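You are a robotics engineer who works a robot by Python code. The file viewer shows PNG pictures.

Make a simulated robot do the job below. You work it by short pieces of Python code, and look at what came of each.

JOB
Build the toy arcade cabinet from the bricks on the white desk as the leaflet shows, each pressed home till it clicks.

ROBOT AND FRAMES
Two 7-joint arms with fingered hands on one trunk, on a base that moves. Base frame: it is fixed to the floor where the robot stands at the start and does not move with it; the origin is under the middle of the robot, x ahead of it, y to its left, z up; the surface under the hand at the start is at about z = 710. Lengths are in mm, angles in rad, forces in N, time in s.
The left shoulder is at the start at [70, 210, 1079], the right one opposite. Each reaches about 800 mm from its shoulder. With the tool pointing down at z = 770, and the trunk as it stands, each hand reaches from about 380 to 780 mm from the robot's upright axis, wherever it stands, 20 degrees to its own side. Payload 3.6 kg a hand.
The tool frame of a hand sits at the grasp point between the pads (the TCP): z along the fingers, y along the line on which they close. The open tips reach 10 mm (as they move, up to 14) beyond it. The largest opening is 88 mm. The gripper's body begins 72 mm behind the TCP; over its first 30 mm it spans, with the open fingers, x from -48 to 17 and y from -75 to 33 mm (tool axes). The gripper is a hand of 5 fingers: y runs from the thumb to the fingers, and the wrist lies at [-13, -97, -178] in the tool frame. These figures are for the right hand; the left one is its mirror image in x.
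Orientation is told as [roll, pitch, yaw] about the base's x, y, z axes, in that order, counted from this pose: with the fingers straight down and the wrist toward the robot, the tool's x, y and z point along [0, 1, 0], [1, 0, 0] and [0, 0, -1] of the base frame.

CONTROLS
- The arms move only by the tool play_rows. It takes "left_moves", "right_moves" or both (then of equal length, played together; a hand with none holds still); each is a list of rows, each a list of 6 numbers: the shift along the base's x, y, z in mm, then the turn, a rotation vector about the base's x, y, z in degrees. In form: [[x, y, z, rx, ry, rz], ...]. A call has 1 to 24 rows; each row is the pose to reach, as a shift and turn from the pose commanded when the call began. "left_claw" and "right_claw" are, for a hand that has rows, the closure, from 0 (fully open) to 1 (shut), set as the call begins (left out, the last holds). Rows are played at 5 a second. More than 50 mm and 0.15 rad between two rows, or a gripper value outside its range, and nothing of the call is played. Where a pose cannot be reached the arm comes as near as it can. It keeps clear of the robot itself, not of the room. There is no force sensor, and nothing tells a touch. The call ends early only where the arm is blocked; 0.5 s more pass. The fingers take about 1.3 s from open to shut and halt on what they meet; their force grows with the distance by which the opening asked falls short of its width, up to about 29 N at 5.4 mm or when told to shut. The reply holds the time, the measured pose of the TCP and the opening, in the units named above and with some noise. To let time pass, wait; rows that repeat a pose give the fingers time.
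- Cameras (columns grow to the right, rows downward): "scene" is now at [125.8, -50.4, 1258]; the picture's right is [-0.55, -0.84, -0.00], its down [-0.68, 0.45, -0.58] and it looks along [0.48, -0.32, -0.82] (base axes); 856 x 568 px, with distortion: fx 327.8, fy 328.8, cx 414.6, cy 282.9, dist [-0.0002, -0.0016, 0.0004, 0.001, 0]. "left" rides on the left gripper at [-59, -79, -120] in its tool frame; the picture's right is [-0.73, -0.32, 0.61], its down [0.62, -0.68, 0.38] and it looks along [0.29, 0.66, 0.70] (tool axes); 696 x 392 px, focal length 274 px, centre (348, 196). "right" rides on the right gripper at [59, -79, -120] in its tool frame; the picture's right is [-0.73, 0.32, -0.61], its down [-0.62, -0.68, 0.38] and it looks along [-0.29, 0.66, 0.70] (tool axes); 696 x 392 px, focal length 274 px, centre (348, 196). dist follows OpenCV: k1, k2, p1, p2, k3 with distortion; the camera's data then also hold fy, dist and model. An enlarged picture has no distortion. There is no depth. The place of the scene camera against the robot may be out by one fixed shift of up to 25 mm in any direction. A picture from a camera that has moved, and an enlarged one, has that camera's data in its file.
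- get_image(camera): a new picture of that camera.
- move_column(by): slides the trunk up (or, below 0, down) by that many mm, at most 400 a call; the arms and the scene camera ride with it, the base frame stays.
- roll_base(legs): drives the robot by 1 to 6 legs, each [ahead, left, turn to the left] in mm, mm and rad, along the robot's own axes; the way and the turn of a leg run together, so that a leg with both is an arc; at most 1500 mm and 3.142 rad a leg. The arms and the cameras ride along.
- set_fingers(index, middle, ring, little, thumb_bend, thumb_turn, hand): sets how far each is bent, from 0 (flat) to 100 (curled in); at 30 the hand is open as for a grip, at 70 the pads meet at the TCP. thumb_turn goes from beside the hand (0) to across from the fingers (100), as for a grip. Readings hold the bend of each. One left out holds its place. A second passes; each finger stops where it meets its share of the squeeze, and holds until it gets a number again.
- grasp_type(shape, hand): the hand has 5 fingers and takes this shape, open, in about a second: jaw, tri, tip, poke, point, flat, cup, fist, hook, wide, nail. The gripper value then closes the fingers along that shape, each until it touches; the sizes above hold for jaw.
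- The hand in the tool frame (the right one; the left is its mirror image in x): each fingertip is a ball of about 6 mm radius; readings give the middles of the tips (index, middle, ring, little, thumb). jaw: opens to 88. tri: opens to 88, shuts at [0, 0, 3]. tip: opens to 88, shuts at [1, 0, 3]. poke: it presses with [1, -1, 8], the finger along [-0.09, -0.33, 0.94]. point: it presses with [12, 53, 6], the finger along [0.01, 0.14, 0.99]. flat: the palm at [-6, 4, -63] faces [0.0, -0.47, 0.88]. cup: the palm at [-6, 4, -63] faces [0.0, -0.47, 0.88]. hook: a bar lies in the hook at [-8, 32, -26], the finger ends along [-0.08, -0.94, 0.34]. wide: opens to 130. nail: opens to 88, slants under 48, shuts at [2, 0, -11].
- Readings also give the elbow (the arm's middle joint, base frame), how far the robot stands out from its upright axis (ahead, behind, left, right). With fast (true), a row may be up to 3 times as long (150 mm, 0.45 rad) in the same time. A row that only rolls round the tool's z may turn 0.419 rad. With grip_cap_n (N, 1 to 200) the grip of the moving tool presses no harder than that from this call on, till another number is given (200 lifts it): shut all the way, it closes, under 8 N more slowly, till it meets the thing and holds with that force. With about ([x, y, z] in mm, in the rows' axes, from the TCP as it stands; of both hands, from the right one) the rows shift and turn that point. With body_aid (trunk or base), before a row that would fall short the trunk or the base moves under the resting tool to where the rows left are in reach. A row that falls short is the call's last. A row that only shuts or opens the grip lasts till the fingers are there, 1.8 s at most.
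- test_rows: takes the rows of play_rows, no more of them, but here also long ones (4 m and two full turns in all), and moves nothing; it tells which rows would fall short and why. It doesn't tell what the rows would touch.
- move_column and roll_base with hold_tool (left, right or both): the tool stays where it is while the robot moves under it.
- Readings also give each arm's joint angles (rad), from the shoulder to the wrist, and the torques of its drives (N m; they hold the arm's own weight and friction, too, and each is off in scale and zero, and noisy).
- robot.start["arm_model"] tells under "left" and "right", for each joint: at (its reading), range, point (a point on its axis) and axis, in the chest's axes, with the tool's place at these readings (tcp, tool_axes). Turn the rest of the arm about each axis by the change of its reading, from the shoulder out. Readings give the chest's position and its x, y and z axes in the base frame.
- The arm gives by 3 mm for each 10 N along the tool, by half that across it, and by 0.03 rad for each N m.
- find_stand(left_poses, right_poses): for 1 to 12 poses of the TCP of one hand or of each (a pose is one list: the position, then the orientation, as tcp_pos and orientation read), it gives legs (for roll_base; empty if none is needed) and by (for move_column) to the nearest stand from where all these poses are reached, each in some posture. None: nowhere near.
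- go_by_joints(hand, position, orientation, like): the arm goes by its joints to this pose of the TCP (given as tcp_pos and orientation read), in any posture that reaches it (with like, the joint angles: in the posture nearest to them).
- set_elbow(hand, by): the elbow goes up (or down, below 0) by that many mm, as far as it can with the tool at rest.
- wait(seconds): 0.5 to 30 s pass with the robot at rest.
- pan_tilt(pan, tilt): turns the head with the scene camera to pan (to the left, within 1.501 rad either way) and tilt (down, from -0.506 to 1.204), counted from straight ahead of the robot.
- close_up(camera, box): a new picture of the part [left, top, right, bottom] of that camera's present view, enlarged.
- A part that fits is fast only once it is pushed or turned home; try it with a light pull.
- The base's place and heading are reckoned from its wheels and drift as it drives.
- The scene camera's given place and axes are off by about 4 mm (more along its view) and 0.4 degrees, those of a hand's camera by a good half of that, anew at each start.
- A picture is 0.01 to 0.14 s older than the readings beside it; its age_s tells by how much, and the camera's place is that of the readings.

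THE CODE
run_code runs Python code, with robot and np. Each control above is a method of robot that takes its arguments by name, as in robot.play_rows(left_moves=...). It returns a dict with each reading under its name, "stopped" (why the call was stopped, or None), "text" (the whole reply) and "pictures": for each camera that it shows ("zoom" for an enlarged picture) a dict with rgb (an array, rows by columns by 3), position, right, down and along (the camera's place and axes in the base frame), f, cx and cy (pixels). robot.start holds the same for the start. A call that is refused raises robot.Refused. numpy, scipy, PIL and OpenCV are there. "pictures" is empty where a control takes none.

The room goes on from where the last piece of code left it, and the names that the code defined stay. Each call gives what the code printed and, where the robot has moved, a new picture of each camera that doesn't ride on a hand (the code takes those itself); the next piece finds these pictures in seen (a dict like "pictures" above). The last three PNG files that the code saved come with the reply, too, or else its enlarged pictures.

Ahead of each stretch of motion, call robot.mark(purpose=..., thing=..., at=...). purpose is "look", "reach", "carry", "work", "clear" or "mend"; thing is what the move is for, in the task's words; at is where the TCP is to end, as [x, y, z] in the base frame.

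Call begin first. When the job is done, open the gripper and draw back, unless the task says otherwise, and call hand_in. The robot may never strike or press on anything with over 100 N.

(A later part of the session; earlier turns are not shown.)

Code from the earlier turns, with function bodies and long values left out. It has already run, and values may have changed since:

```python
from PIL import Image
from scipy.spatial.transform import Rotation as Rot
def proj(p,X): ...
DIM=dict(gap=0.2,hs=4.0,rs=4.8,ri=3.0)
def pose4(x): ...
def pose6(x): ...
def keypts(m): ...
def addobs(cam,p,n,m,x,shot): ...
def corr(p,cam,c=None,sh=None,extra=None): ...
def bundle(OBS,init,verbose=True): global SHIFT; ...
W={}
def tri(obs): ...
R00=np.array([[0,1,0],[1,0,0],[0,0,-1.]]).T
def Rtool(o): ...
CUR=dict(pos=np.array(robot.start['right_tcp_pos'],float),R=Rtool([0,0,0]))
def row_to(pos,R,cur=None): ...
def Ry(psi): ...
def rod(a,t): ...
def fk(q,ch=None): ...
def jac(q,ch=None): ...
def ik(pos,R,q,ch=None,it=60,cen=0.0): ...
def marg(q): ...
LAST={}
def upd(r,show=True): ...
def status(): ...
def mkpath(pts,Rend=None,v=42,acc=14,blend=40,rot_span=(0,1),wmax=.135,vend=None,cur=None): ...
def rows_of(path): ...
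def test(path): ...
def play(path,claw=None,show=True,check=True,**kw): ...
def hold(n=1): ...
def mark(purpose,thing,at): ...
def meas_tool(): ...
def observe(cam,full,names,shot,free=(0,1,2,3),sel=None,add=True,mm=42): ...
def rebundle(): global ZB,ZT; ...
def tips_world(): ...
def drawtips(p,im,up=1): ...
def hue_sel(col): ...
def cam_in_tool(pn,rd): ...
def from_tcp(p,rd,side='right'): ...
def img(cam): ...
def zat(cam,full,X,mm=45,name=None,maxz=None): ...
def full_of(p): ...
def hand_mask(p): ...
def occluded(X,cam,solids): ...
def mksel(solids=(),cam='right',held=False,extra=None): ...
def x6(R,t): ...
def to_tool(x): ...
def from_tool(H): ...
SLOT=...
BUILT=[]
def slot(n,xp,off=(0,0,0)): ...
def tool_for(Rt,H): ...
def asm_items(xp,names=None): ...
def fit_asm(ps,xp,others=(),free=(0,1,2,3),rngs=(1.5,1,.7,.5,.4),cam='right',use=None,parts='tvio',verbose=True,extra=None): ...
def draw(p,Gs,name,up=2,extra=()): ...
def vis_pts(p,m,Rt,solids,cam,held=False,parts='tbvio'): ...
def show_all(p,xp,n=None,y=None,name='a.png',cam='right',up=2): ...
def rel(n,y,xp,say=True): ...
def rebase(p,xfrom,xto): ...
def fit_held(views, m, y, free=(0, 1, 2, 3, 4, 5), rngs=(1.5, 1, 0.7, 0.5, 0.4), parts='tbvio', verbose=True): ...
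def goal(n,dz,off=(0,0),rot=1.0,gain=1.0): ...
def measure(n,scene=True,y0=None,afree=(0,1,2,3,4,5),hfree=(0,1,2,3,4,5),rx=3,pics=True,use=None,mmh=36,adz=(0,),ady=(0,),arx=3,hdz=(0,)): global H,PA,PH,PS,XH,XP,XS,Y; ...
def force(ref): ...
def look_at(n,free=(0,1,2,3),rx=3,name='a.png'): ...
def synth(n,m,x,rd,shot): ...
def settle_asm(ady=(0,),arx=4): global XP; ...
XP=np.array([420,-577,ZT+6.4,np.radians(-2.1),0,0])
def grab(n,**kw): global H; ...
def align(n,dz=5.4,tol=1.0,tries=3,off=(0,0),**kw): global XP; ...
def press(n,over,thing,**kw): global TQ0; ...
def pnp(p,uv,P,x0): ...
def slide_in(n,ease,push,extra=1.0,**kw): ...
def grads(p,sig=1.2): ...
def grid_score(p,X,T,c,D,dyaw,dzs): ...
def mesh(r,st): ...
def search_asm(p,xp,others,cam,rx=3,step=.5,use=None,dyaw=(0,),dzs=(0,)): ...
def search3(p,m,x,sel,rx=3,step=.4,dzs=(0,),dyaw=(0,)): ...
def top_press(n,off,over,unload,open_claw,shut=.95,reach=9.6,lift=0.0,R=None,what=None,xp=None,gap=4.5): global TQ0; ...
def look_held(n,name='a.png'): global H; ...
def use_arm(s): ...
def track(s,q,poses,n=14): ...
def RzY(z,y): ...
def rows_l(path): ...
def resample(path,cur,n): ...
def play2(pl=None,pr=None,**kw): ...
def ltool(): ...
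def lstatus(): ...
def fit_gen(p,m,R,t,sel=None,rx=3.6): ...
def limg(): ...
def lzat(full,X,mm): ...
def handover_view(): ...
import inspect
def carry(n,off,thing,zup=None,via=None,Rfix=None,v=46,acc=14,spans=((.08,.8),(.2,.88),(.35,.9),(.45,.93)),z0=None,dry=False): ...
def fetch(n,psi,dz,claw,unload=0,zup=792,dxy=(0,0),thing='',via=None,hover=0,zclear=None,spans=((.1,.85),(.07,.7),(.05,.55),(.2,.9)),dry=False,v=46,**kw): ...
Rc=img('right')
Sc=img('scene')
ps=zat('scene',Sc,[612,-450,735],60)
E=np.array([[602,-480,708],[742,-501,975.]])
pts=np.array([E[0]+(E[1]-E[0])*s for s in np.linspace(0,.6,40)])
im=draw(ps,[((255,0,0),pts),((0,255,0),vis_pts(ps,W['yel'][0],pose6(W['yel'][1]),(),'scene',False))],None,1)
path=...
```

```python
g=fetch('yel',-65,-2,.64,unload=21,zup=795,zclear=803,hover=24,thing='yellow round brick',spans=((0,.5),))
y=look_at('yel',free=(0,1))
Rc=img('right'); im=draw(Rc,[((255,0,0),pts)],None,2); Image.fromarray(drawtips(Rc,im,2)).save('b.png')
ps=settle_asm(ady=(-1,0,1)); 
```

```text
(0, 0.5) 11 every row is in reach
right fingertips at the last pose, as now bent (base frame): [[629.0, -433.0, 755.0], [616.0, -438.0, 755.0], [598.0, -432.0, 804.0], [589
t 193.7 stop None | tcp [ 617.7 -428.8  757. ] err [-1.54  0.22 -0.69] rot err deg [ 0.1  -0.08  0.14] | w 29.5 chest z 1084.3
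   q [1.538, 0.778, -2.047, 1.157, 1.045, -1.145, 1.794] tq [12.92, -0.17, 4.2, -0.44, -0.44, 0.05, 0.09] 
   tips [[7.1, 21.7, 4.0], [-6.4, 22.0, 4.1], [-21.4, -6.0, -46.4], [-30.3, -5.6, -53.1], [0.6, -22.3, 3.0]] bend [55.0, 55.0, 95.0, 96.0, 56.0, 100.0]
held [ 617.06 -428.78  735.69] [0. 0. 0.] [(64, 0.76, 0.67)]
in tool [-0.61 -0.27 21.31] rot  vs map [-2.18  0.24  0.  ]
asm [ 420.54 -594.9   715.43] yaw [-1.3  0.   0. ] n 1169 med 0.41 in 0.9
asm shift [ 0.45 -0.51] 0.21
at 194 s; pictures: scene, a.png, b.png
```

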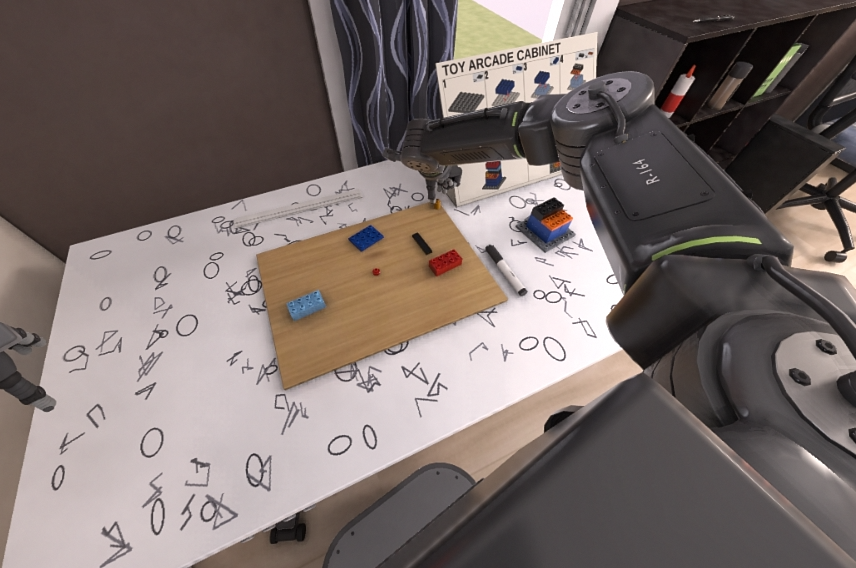

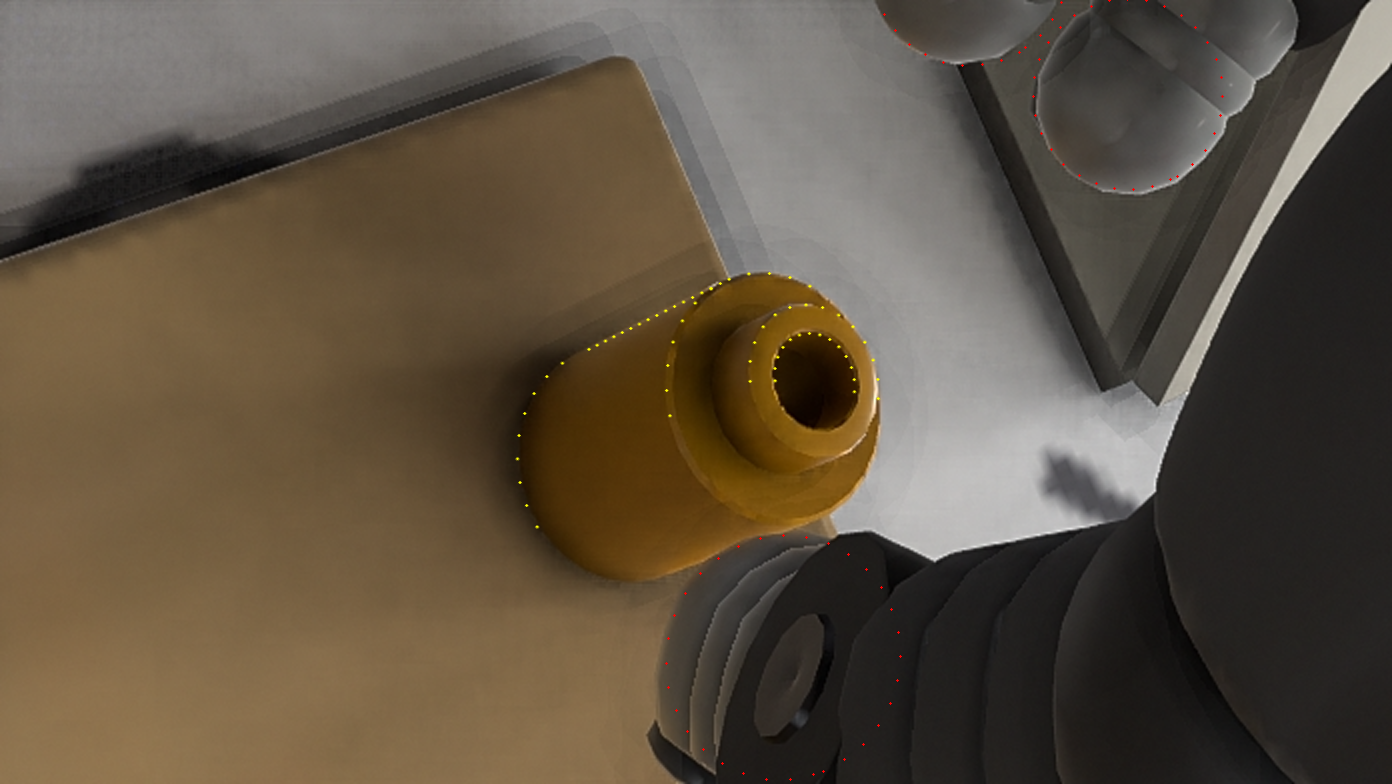

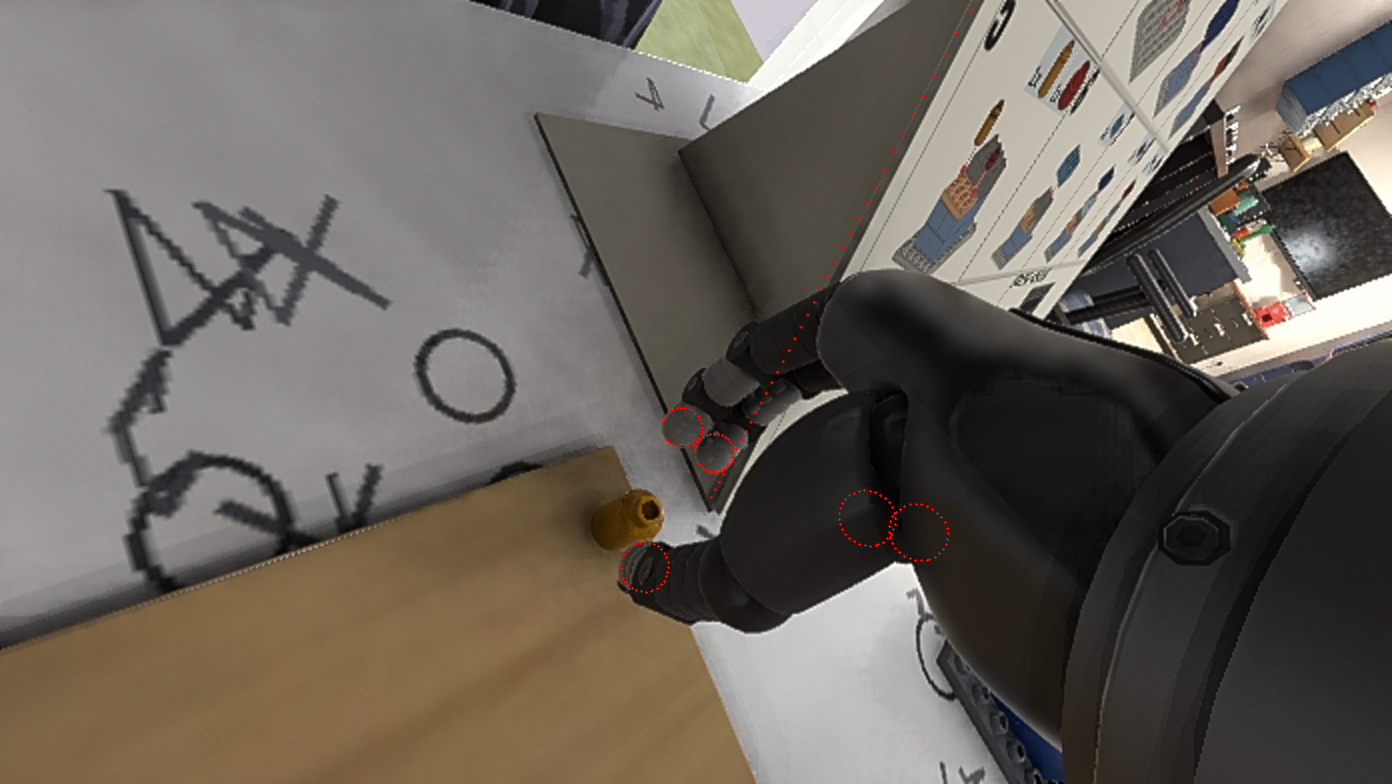

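```python
W['yel'][1]=y.copy()
p0=CUR['pos'].copy(); Hh=to_tool(y); d=CUR['R']@(Hh[1]-[0.2,0,-2.2]); print(d)
play([(p0+d*s,CUR['R']) for s in (.35,.7,.92,1)])
y=look_at('yel',free=(0,1))
Sc=img('scene'); zat('scene',Sc,[625,-455,760],50,'b.png')
```

```text
[ -0.85  -0.1  -23.51]
t 194.7 stop None | tcp [ 618.7 -430.   734.9] err [ 0.31 -0.88  0.73] rot err deg [ 0.1  -0.08  0.14] | w 29.5 chest z 1084.3
   q [1.48, 0.75, -2.04, 1.101, 1.033, -1.105, 1.805] tq [12.95, 0.3, 3.75, -0.11, -0.44, 0.04, 0.09] 
   tips [[7.1, 21.7, 4.0], [-6.4, 22.0, 4.1], [-21.4, -6.0, -46.4], [-30.3, -5.6, -53.1], [0.6, -22.3, 3.0]] bend [55.0, 55.0, 95.0, 96.0, 56.0, 100.0]
held [ 617.23 -430.24  735.69] [0. 0. 0.] [(78, 0.61, 0.68)]
in tool [-1.43 -0.41 -0.79] rot  vs map [ 0.17 -1.45  0.  ]
at 195 s; pictures: scene, a.png, b.png
```

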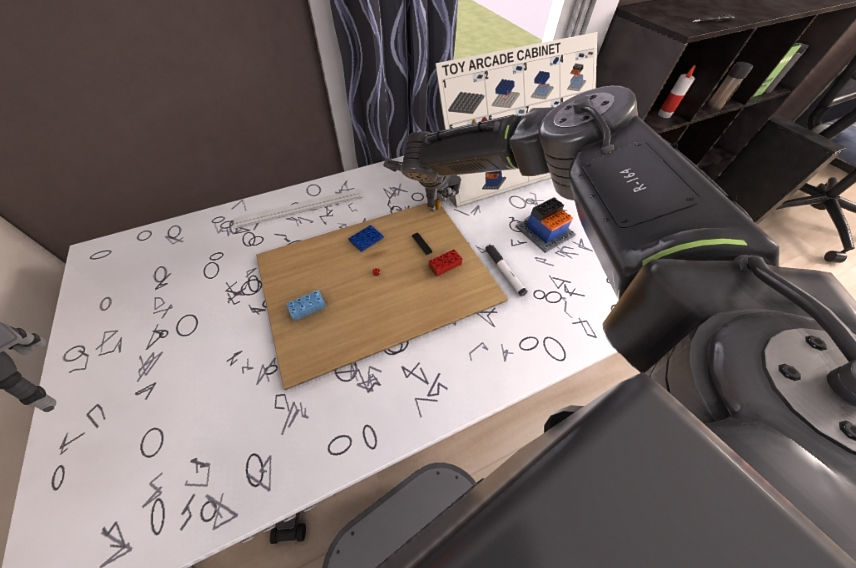

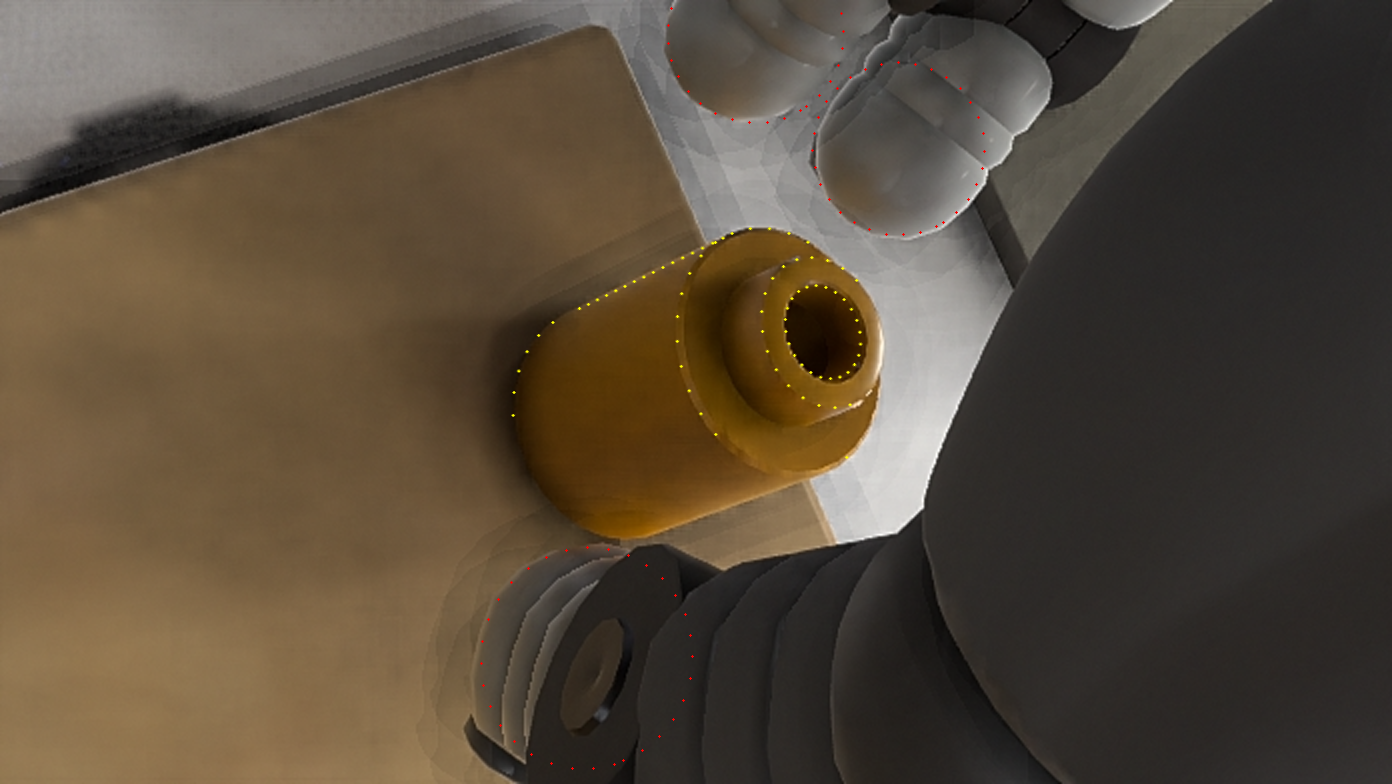

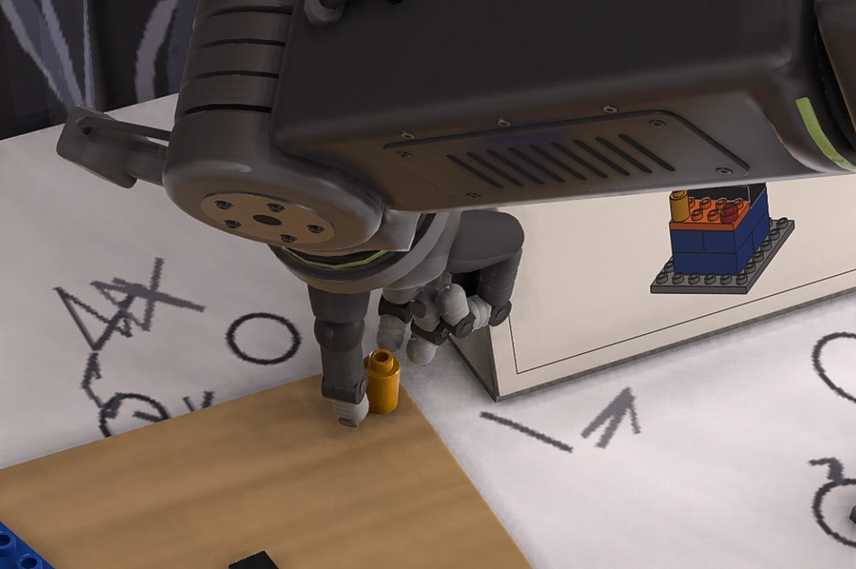

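```python
W['yel'][1]=y.copy(); W['yel'][1][2]=736.4
play([(CUR['pos']+[-.5,-.2,-.5],CUR['R'])],claw=1.0,grip_cap_n=15)
r=robot.wait(seconds=.5); upd(r)
y=look_at('yel',free=(0,1,2,4,5),rx=4,name='c.png'); H=to_tool(y)
Sc=img('scene'); zat('scene',Sc,[625,-435,740],50,'b.png')
```

```text
t 196.6 stop None | tcp [ 619.1 -430.8  733.8] err [ 1.21 -1.48  0.13] rot err deg [ 0.1  -0.08  0.14] | w 5.9 chest z 1084.3
   q [1.478, 0.752, -2.04, 1.103, 1.031, -1.103, 1.806] tq [13.39, 0.55, 3.98, -0.52, -0.39, -0.04, 0.04] 
   tips [[7.0, 4.7, 2.5], [-6.7, 9.6, 2.7], [-20.6, -5.5, -52.0], [-31.1, -5.5, -56.7], [0.1, -10.9, 1.6]] bend [70.0, 66.0, 99.0, 100.0, 65.0, 100.0]
t 197.1 stop None | tcp [ 619.1 -430.7  733.8] err [ 1.21 -1.38  0.13] rot err deg [ 0.1  -0.08  0.14] | w 5.9 chest z 1084.3
   q [1.478, 0.752, -2.04, 1.103, 1.031, -1.103, 1.806] tq [13.37, 0.27, 4.03, -0.35, -0.36, -0.04, 0.04] 
   tips [[7.0, 4.7, 2.5], [-6.7, 9.6, 2.7], [-20.6, -4.5, -53.8], [-30.5, -5.1, -58.5], [0.1, -10.9, 1.6]] bend [70.0, 66.0, 100.0, 100.0, 65.0, 100.0]
held [ 616.87 -433.24  736.66] [ 0.   -0.98  1.29] [(75, 0.8, 0.6)]
in tool [-3.09  1.35 -2.87] rot  vs map [-0.36 -3.    0.26]
at 197 s; pictures: scene, c.png, b.png
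```

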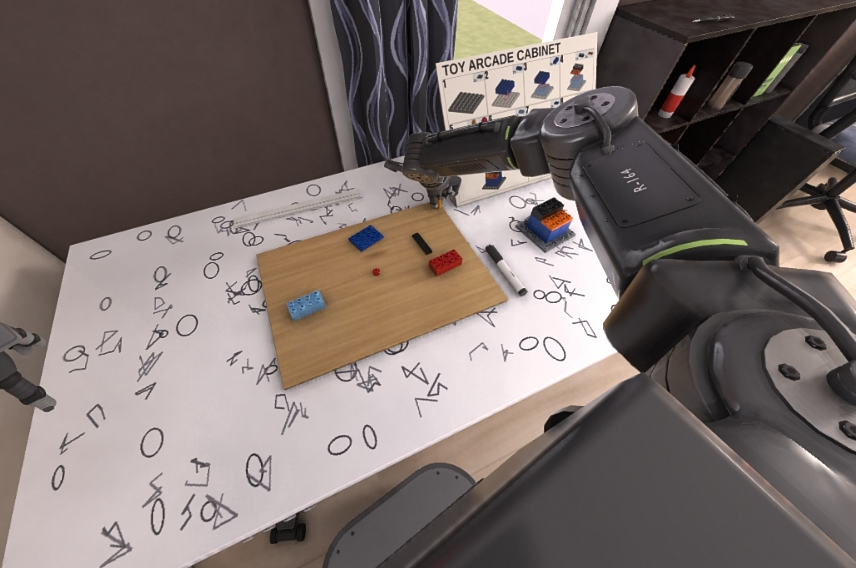

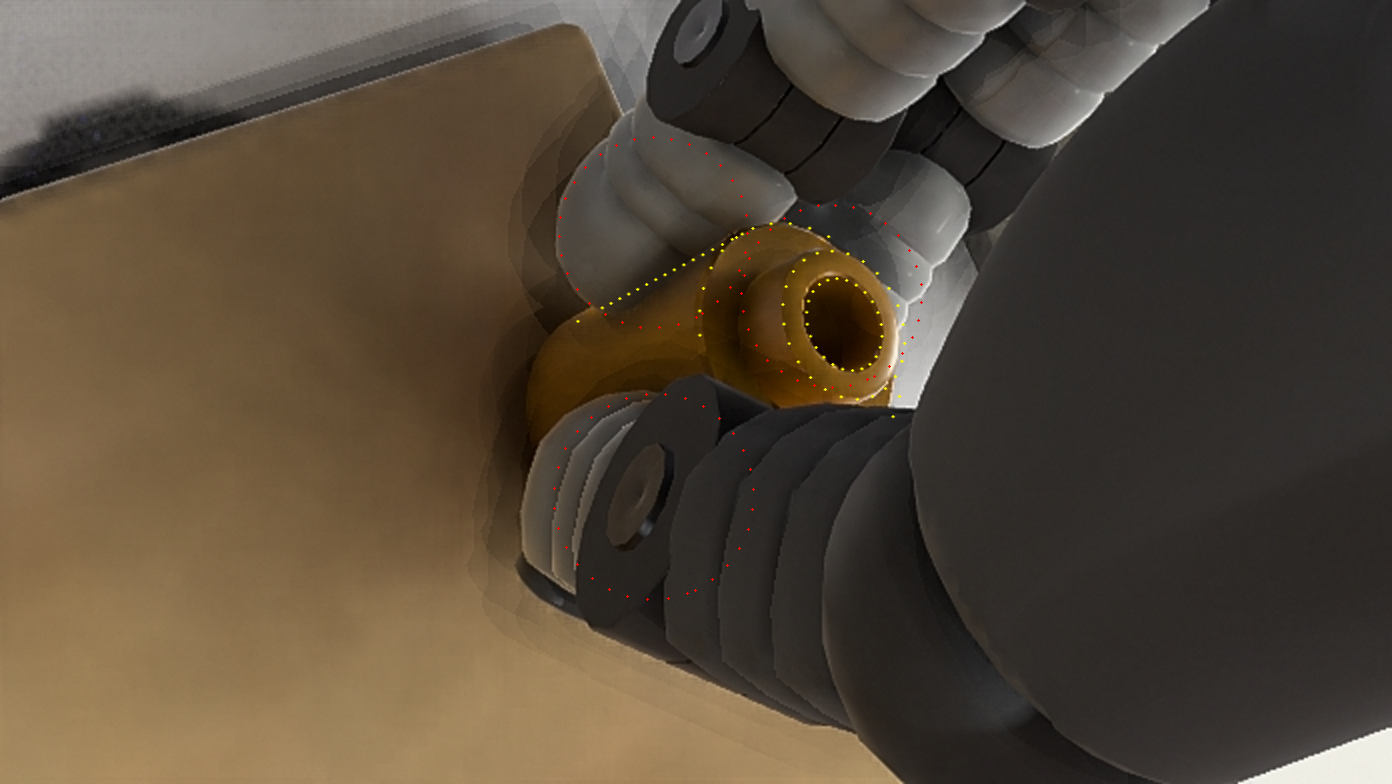

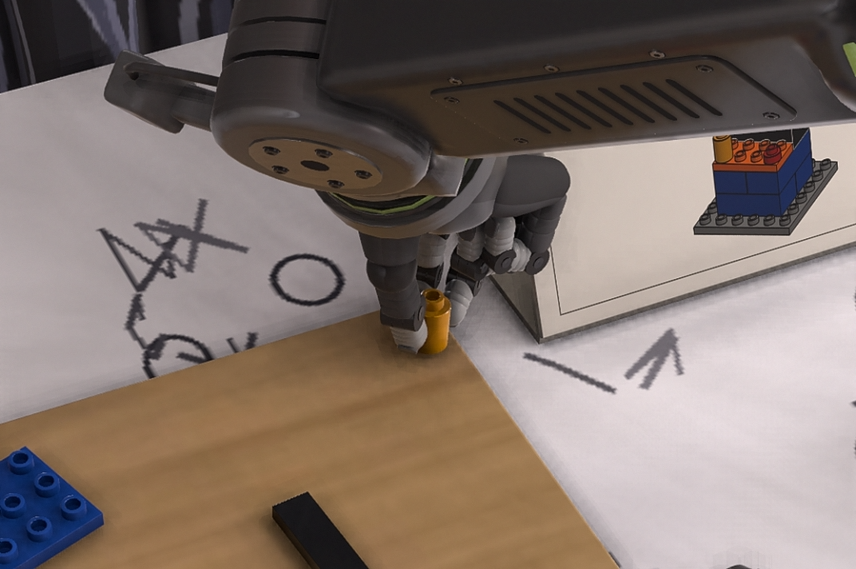

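```python
H=(CUR['R'].T,H[1])
carry('yel',(0,0,9),'yellow round brick',zup=803,Rfix=Ry(-75),via=[[560,-450,795]],z0=775,v=38,acc=11)
measure('yel',hfree=(0,1,2,4,5))
```

```text
[ 399.73 -568.26  785.56] [  0.   0. -75.]
(0.08, 0.8) 13 every row is in reach
right fingertips at the last pose, as now bent (base frame): [[408.0, -571.0, 783.0], [396.0, -580.0, 783.0], [378.0, -569.0, 84
t 200.6 stop None | tcp [ 400.7 -567.5  783.9] err [ 0.97  0.76 -1.66] rot err deg [ 0.06 -0.22  0.23] | w 6.5 chest z 1084.3
   q [1.677, 1.585, -2.065, 1.819, 0.785, -1.265, 1.799] tq [5.54, -1.07, 5.38, 0.66, -0.43, -0.02, 0.03] 
   tips [[6.0, 1.5, 2.1], [-5.4, 11.2, 3.1], [-21.0, -3.7, -54.8], [-31.5, -3.8, -60.7], [0.1, -9.2, 1.3]] bend [72.0, 65.0, 100.0, 100.0, 66.0, 100.0]
held [ 395.57 -570.39  786.91] [-9.77  0.88 -0.98] [(51, 0.49, 0.69)]
asm [ 419.94 -594.35  715.03] yaw [-1.4   0.25 -0.09] n 1052 med 0.41 in 0.91
hand only: REL yel top [-0.84 -0.33  7.82] bottom [-0.55 -0.11  7.82] rot [ 0.71 -0.82 -8.37]
asm [ 420.62 -595.03  715.14] yaw [-1.19  0.25 -0.09] n 947 med 0.47 in 0.87
held [ 395.55 -570.4   787.02] [-9.77  2.17 -1.04] [(52, 0.65, 0.67), (58, 0.84, 0.6)]
both:      REL yel top [-0.85 -0.34  7.93] bottom [-0.55  0.31  7.94] rot [ 2.01 -0.76 -8.37]
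in hand [-5.72  1.45 -3.15] asm moved [-0.61  0.55 -0.4 ] -0.1
at 201 s; pictures: scene, b.png, a.png
```

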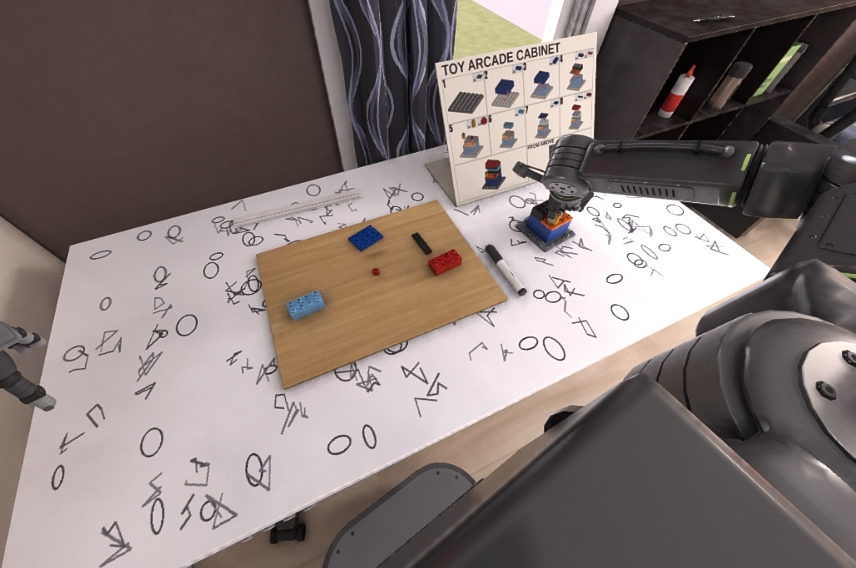

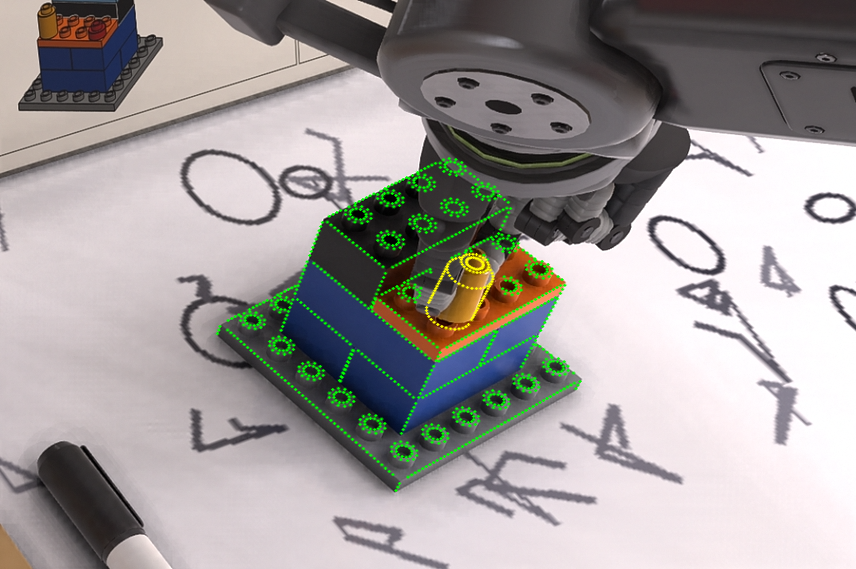

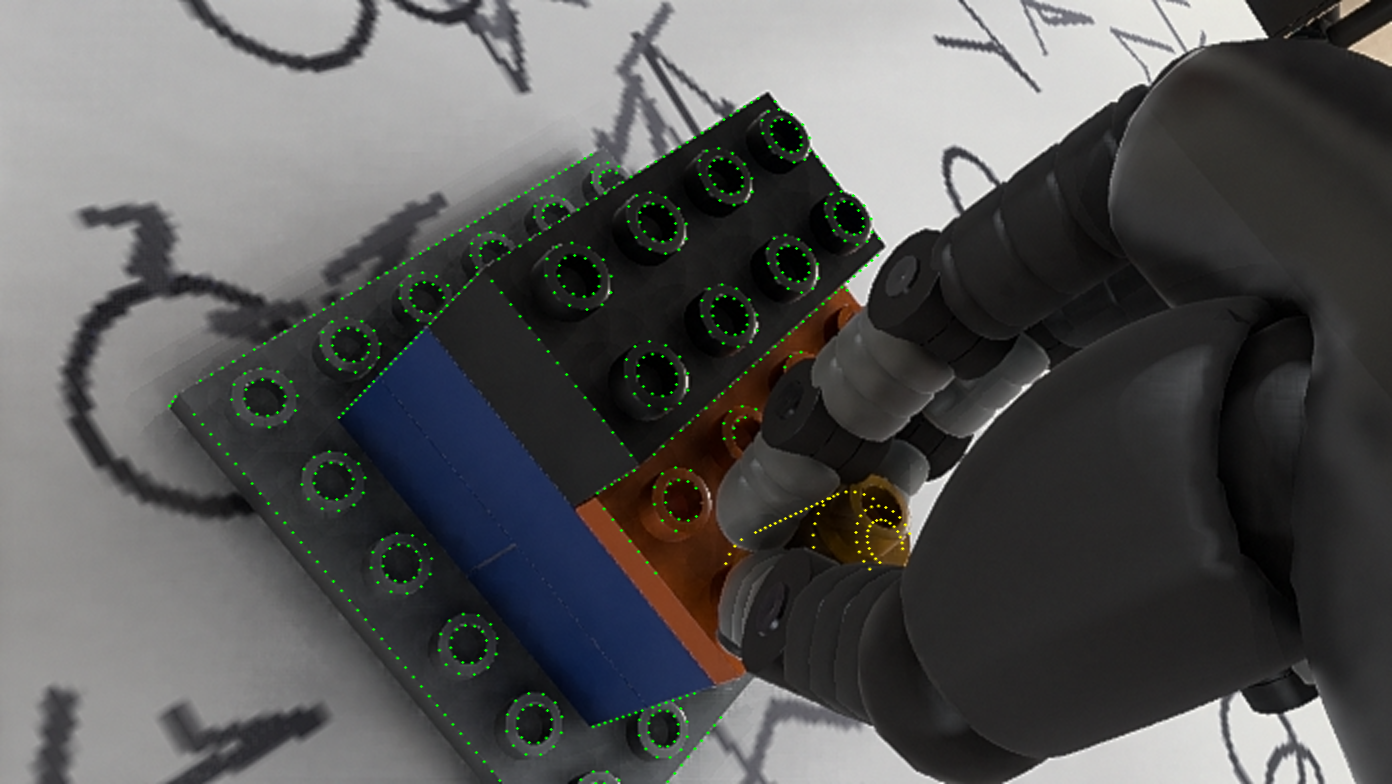

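```python
Sc=img('scene'); Rc=img('right')
ps=zat('scene',Sc,[396,-571,778],20); pr_=zat('right',Rc,[396,-571,780],20)
def crop(p,X,r,up,name,gain=1.0,gam=1.0):
    u,v=proj(p,np.array(X,float))[0]; im=p['rgb'].astype(float)/255; im=np.clip(im*gain,0,1)**gam
    I=Image.fromarray((im*255).astype(np.uint8)).crop((int(u-r),int(v-r*.75),int(u+r),int(v+r*.75))); I=I.resize((I.width*up,I.height*up),Image.BICUBIC); I.save(name); return int(u-r),int(v-r*.75),up
cs=crop(ps,[396,-571,778],100,6,'a.png',1.2,.8); cr=crop(pr_,[396,-571,780],200,3,'b.png',1.8,.7); print(cs,cr)
```

```text
(328, 209, 6) (147, 46, 3)
at 201 s; pictures: a.png, b.png
```

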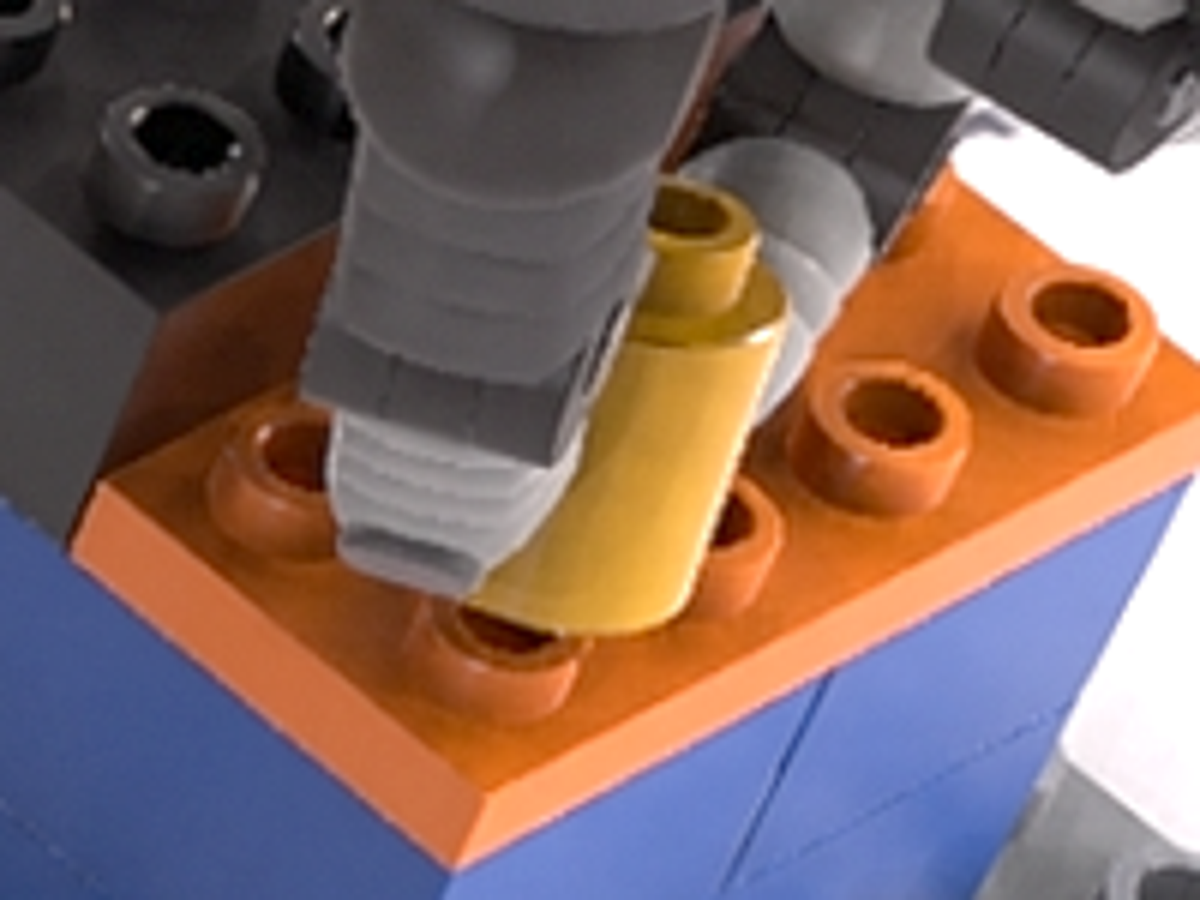

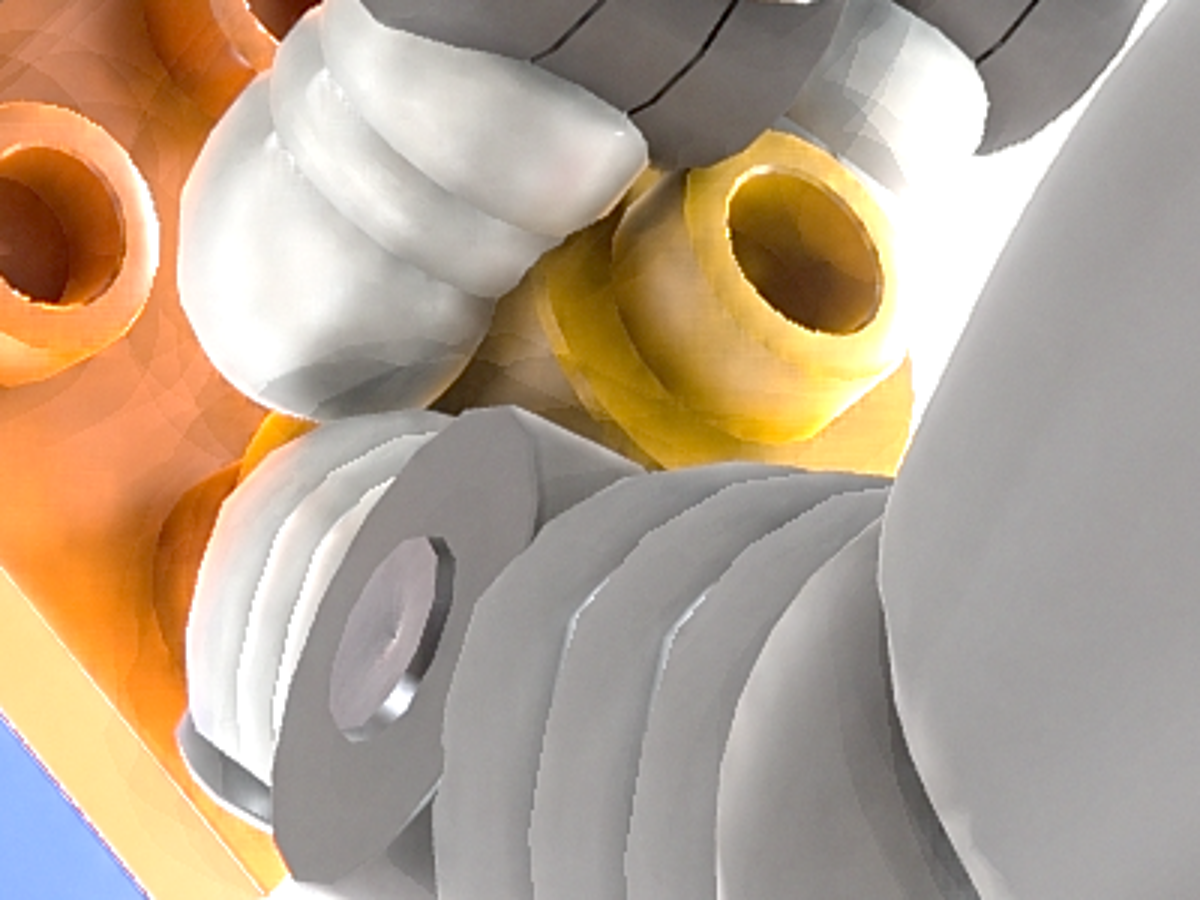

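```python
from scipy.optimize import least_squares
from scipy.spatial import cKDTree
def cam_in(p,xa):
    R,t=pose6(xa); q=dict(p); q['position']=R.T@(p['position']-t)
    for k in('right','down','along'): q[k]=R.T@p[k]
    return q
def asm_views(Sc,Rc,x0):
    top=max([SLOT[k][2] for k in BUILT])
    ph=zat('right',Rc,x0[:3]+[0,0,top*.6],45); xh,_=fit_asm(ph,x0,free=(0,1,2,3,4,5),cam='right',rngs=(1.2,.8,.6,.5,.4))
    pz=zat('scene',Sc,x0[:3]+[0,0,top*.5],48+top*.4); x1=xh.copy(); xs,_=fit_asm(pz,x1,free=(0,1,2,3),cam='scene',rngs=(1.5,1,.8,.6,.5,.4))
    return xh,xs
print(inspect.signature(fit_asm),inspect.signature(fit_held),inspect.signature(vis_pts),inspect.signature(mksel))
xh,xs=asm_views(Sc,Rc,XH); print(xh,xs)
def rpose(z):
    R=Rot.from_rotvec([z[3],z[4],0]).as_matrix(); return R,np.array(z[:3])   # z[:3]= bottom centre
TH=np.linspace(0,2*np.pi,720)
def circ(z,r,h): R,b=rpose(z); return b+(R@np.c_[r*np.cos(TH),r*np.sin(TH),h+0*TH].T).T
def feats(z,q,kind,m,rb):
    h=m['h']
    if kind=='side':
        R,b=rpose(z); c=R.T@(q['position']-b); a=np.arctan2(c[1],c[0]); da=np.arccos(rb/np.hypot(c[0],c[1])); s=np.linspace(-2,h+2,300)
        return np.vstack([b+(R@np.c_[rb*np.cos(a+k*da)+0*s,rb*np.sin(a+k*da)+0*s,s].T).T for k in(1,-1)])
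    r,hh={'bot':(rb,0),'top':(rb,h),'so':(DIM['rs'],h+DIM['hs']),'si':(DIM['ri'],h+DIM['hs']),'sb':(DIM['rs'],h)}[kind]
    return circ(z,r,hh)
def rfit(views,m,z0,rb=7.7,prior=None):
    def res(z):
        out=[]
        for q,cc,obs in views:
            mm=np.linalg.norm(q['position']-z[:3])/q['f']
            for kind,pts in obs.items():
                uv=np.array(pts,float)/cc[2]+[cc[0]-.5,cc[1]-.5]
                out+=list(cKDTree(proj(q,feats(z,q,kind,m,rb))).query(uv)[0]*mm)
        if prior is not None: out+=list((z[3:5]-prior[0])*prior[1])
        return np.array(out)
    s=least_squares(res,z0,diff_step=None,x_scale=[1,1,1,.05,.05],jac=lambda z:np.array([(res(z+e)-res(z-e))/(2*e.sum()) for e in np.diag([.05,.05,.05,.003,.003])]).T,loss='soft_l1',f_scale=.3)
    print('bottom',s.x[:3],'tilt deg',np.degrees(s.x[3:5]),'rms',np.sqrt(np.mean(res(s.x)**2)).round(3)); return s.x
oS={'bot':[(470,603),(520,625),(580,635),(630,632),(670,620)],'side':[(783,335),(760,400),(725,500),(695,590)],'top':[(630,343),(690,348),(740,342),(775,325),(788,300),(775,275)],
    'so':[(680,178),(730,195),(757,230),(700,253),(660,250)],'si':[(660,183),(700,195),(728,222),(705,238),(660,232)]}
oR={'si':[(770,167),(735,190),(728,220),(745,275),(790,320),(835,335),(872,320),(883,280),(865,230),(820,185)],'so':[(690,180),(688,220),(715,295),(770,352),(840,378),(885,215),(830,155),(780,132)],
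    'top':[(540,270),(545,320),(580,390),(650,465),(912,380),(910,440)],'bot':[(275,412),(250,445),(240,480)]}
qs,qr=cam_in(ps,xs),cam_in(pr_,xh); my=W['yel'][0]
z0=np.array([-24,24,53,0,0.])
zb=rfit([(qs,cs,oS),(qr,cr,oR)],my,z0); z1=rfit([(qs,cs,oS)],my,zb); z2=rfit([(qr,cr,oR)],my,zb)
def rshow(q,cc,z,m,src,name,rb=7.7):
    from PIL import ImageDraw
    I=Image.open(src).convert('RGB'); D=ImageDraw.Draw(I)
    for kind in('bot','top','so','si','side'):
        for u,v in (proj(q,feats(z,q,kind,m,rb)[::12])-[cc[0]-.5,cc[1]-.5])*cc[2]: D.ellipse([u-1.5,v-1.5,u+1.5,v+1.5],fill=(0,0,255))
    I.save(name)
rshow(qs,cs,zb,my,'a.png','a2.png'); rshow(qr,cr,zb,my,'b.png','b2.png')
```

```text
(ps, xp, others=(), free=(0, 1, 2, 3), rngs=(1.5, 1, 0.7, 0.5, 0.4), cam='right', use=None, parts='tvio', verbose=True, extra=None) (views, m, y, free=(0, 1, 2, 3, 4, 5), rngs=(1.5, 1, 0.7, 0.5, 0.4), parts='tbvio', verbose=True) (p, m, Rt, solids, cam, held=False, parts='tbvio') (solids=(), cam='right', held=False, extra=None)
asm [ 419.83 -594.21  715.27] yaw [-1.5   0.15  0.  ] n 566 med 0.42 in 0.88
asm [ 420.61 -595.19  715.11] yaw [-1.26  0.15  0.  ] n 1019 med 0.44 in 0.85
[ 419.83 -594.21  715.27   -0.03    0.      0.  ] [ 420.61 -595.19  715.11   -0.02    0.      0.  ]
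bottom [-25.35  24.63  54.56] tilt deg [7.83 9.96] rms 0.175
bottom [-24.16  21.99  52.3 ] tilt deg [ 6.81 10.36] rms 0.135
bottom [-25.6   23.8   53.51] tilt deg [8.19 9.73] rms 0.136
at 201 s; pictures: a2.png, b2.png
```

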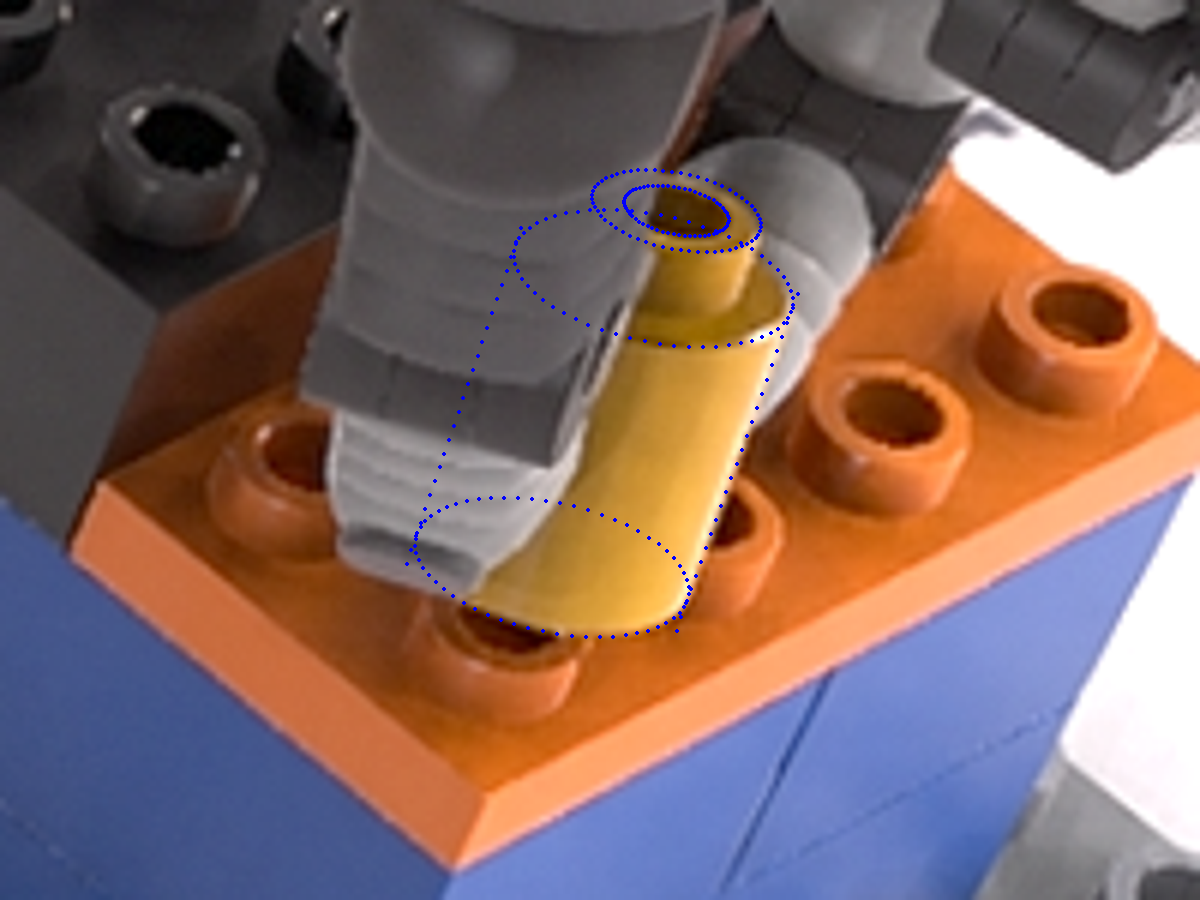

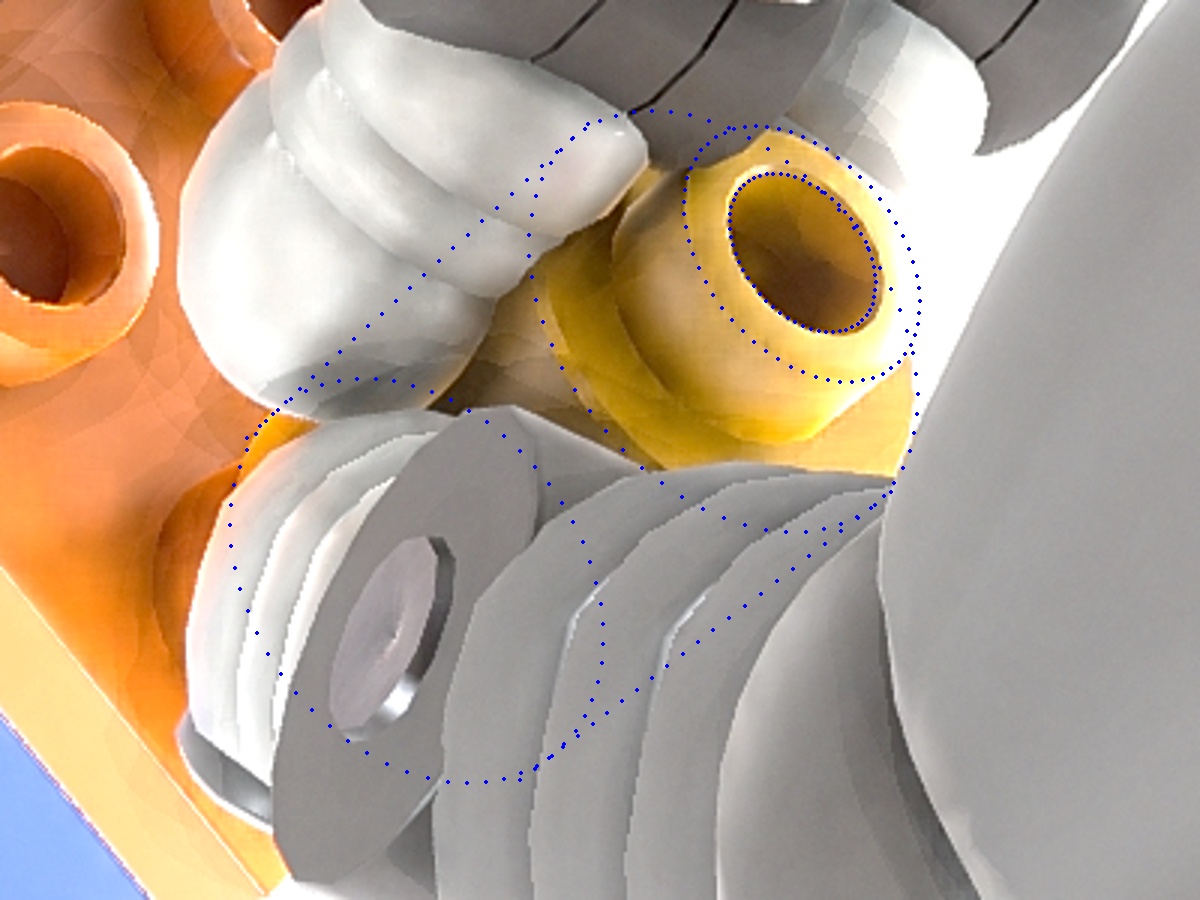

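```python
def rgoal(n,z,xh,dz,off=(0,0),rot=1.0):
    Ra,ta=pose6(xh); m=W[n][0]; s=SLOT[n]
    b=ta+Ra@z[:3]; bs=ta+Ra@np.array([s[0]+off[0],s[1]+off[1],s[2]-m['h']+dz])
    Q=Rot.from_rotvec(Ra@np.array([-z[3],-z[4],0])*rot).as_matrix(); pm=meas_tool()[0]
    return CUR['pos']+(bs+Q@(pm-b))-pm, Q@CUR['R']
pos,R=rgoal('yel',zb,xh,6.2); print(pos,CUR['pos'],np.degrees(Rot.from_matrix(R@R00.T).as_euler('xyz')))
path=resample([(pos,R)],CUR,3)
print(test(path+[(pos-[0,0,12],R)]))
pm,Rm=meas_tool(); Ra,ta=pose6(xh); Rz,bz=rpose(zb); HB=(Rm.T@Ra@Rz, Rm.T@(ta+Ra@bz-pm)); print(HB[1])
tips=np.array(LAST['right_fingertips']); print(((pos-CUR['pos']+pm+(R@tips.T).T-ta)@Ra-[0,0,6.2]).round(1))
```

```text
[ 398.64 -566.91  782.38] [ 399.73 -568.26  785.56] [  7.4  -10.31 -75.69]
every row is in reach
[-5.82  0.04 13.98]
[[-14.5  27.7  58.2]
 [-22.5  15.1  57.5]
 [-51.3  32.6 109.3]
 [-62.3  30.4 113.7]
 [-23.1  36.2  56.2]]
at 201 s; pictures: scene
```

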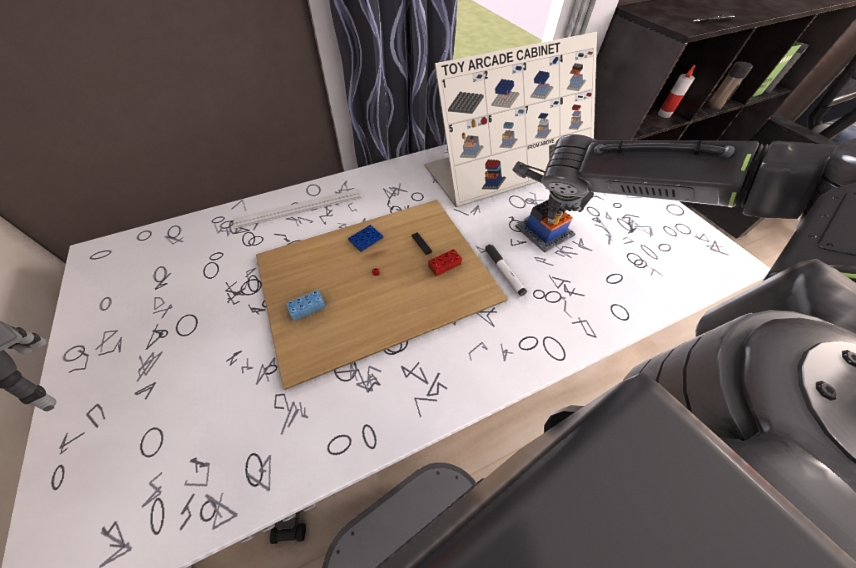

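```python
play(path)
def rviews(n,mm=20):
    global Sc,Rc,xh,xs,ps,pr_,qs,qr,cs,cr,XH
    Sc=img('scene'); Rc=img('right'); xh,xs=asm_views(Sc,Rc,XH); XH=xh.copy()
    pm,Rm=meas_tool(); Rw,bw=Rm@HB[0],pm+Rm@HB[1]; Ra,ta=pose6(xh); b=Ra.T@(bw-ta); ax=(Ra.T@Rw)[:,2]
    z=np.r_[b,-np.arcsin(ax[1]),np.arcsin(ax[0])]; print('predicted bottom',z[:3]-[SLOT[n][0],SLOT[n][1],SLOT[n][2]-W[n][0]['h']],np.degrees(z[3:]))
    c=bw+Rw[:,2]*W[n][0]['h']*.5
    ps=zat('scene',Sc,c,mm); pr_=zat('right',Rc,c,mm); qs,qr=cam_in(ps,xs),cam_in(pr_,xh)
    cs=crop(ps,c,100,6,'a0.png',1.2,.8); cr=crop(pr_,c,200,3,'b0.png',1.8,.7)
    rshow(qs,cs,z,W[n][0],'a0.png','a.png'); rshow(qr,cr,z,W[n][0],'b0.png','b.png'); return z
zp=rviews('yel')
```

```text
t 201.7 stop None | tcp [ 398.6 -567.2  781.4] err [-0.04 -0.29 -0.98] rot err deg [ 0.12 -0.01  0.19] | w 6.0 chest z 1084.3
   q [1.618, 1.628, -2.105, 1.944, 0.483, -1.25, 2.068] tq [4.27, -0.08, 4.96, 0.65, -0.5, -0.05, 0.05] 
   tips [[5.1, -1.3, 1.0], [-6.4, 10.0, 2.9], [-21.0, -3.7, -54.8], [-31.5, -3.8, -60.7], [0.4, -9.1, 2.2]] bend [73.0, 66.0, 100.0, 100.0, 66.0, 100.0]
Traceback (most recent call last):
  File "code123", line 11, in <module>
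    zp=rviews('yel')
  File "code123", line 4, in rviews
    Sc=img('scene'); Rc=img('right'); xh,xs=asm_views(Sc,Rc,XH); XH=xh.copy()
                                            ~~~~~~~~~^^^^^^^^^^
  File "code121", line 9, in asm_views
    ph=zat('right',Rc,x0[:3]+[0,0,top*.6],45); xh,_=fit_asm(ph,x0,free=(0,1,2,3,4,5),cam='right',rngs=(1.2,.8,.6,.5,.4))
                                                    ~~~~~~~^^^^^^^^^^^^^^^^^^^^^^^^^^^^^^^^^^^^^^^^^^^^^^^^^^^^^^^^^^^^^
TypeError: 'numpy.ndarray' object is not callable
at 202 s; pictures: scene, 841_zoom.png
```

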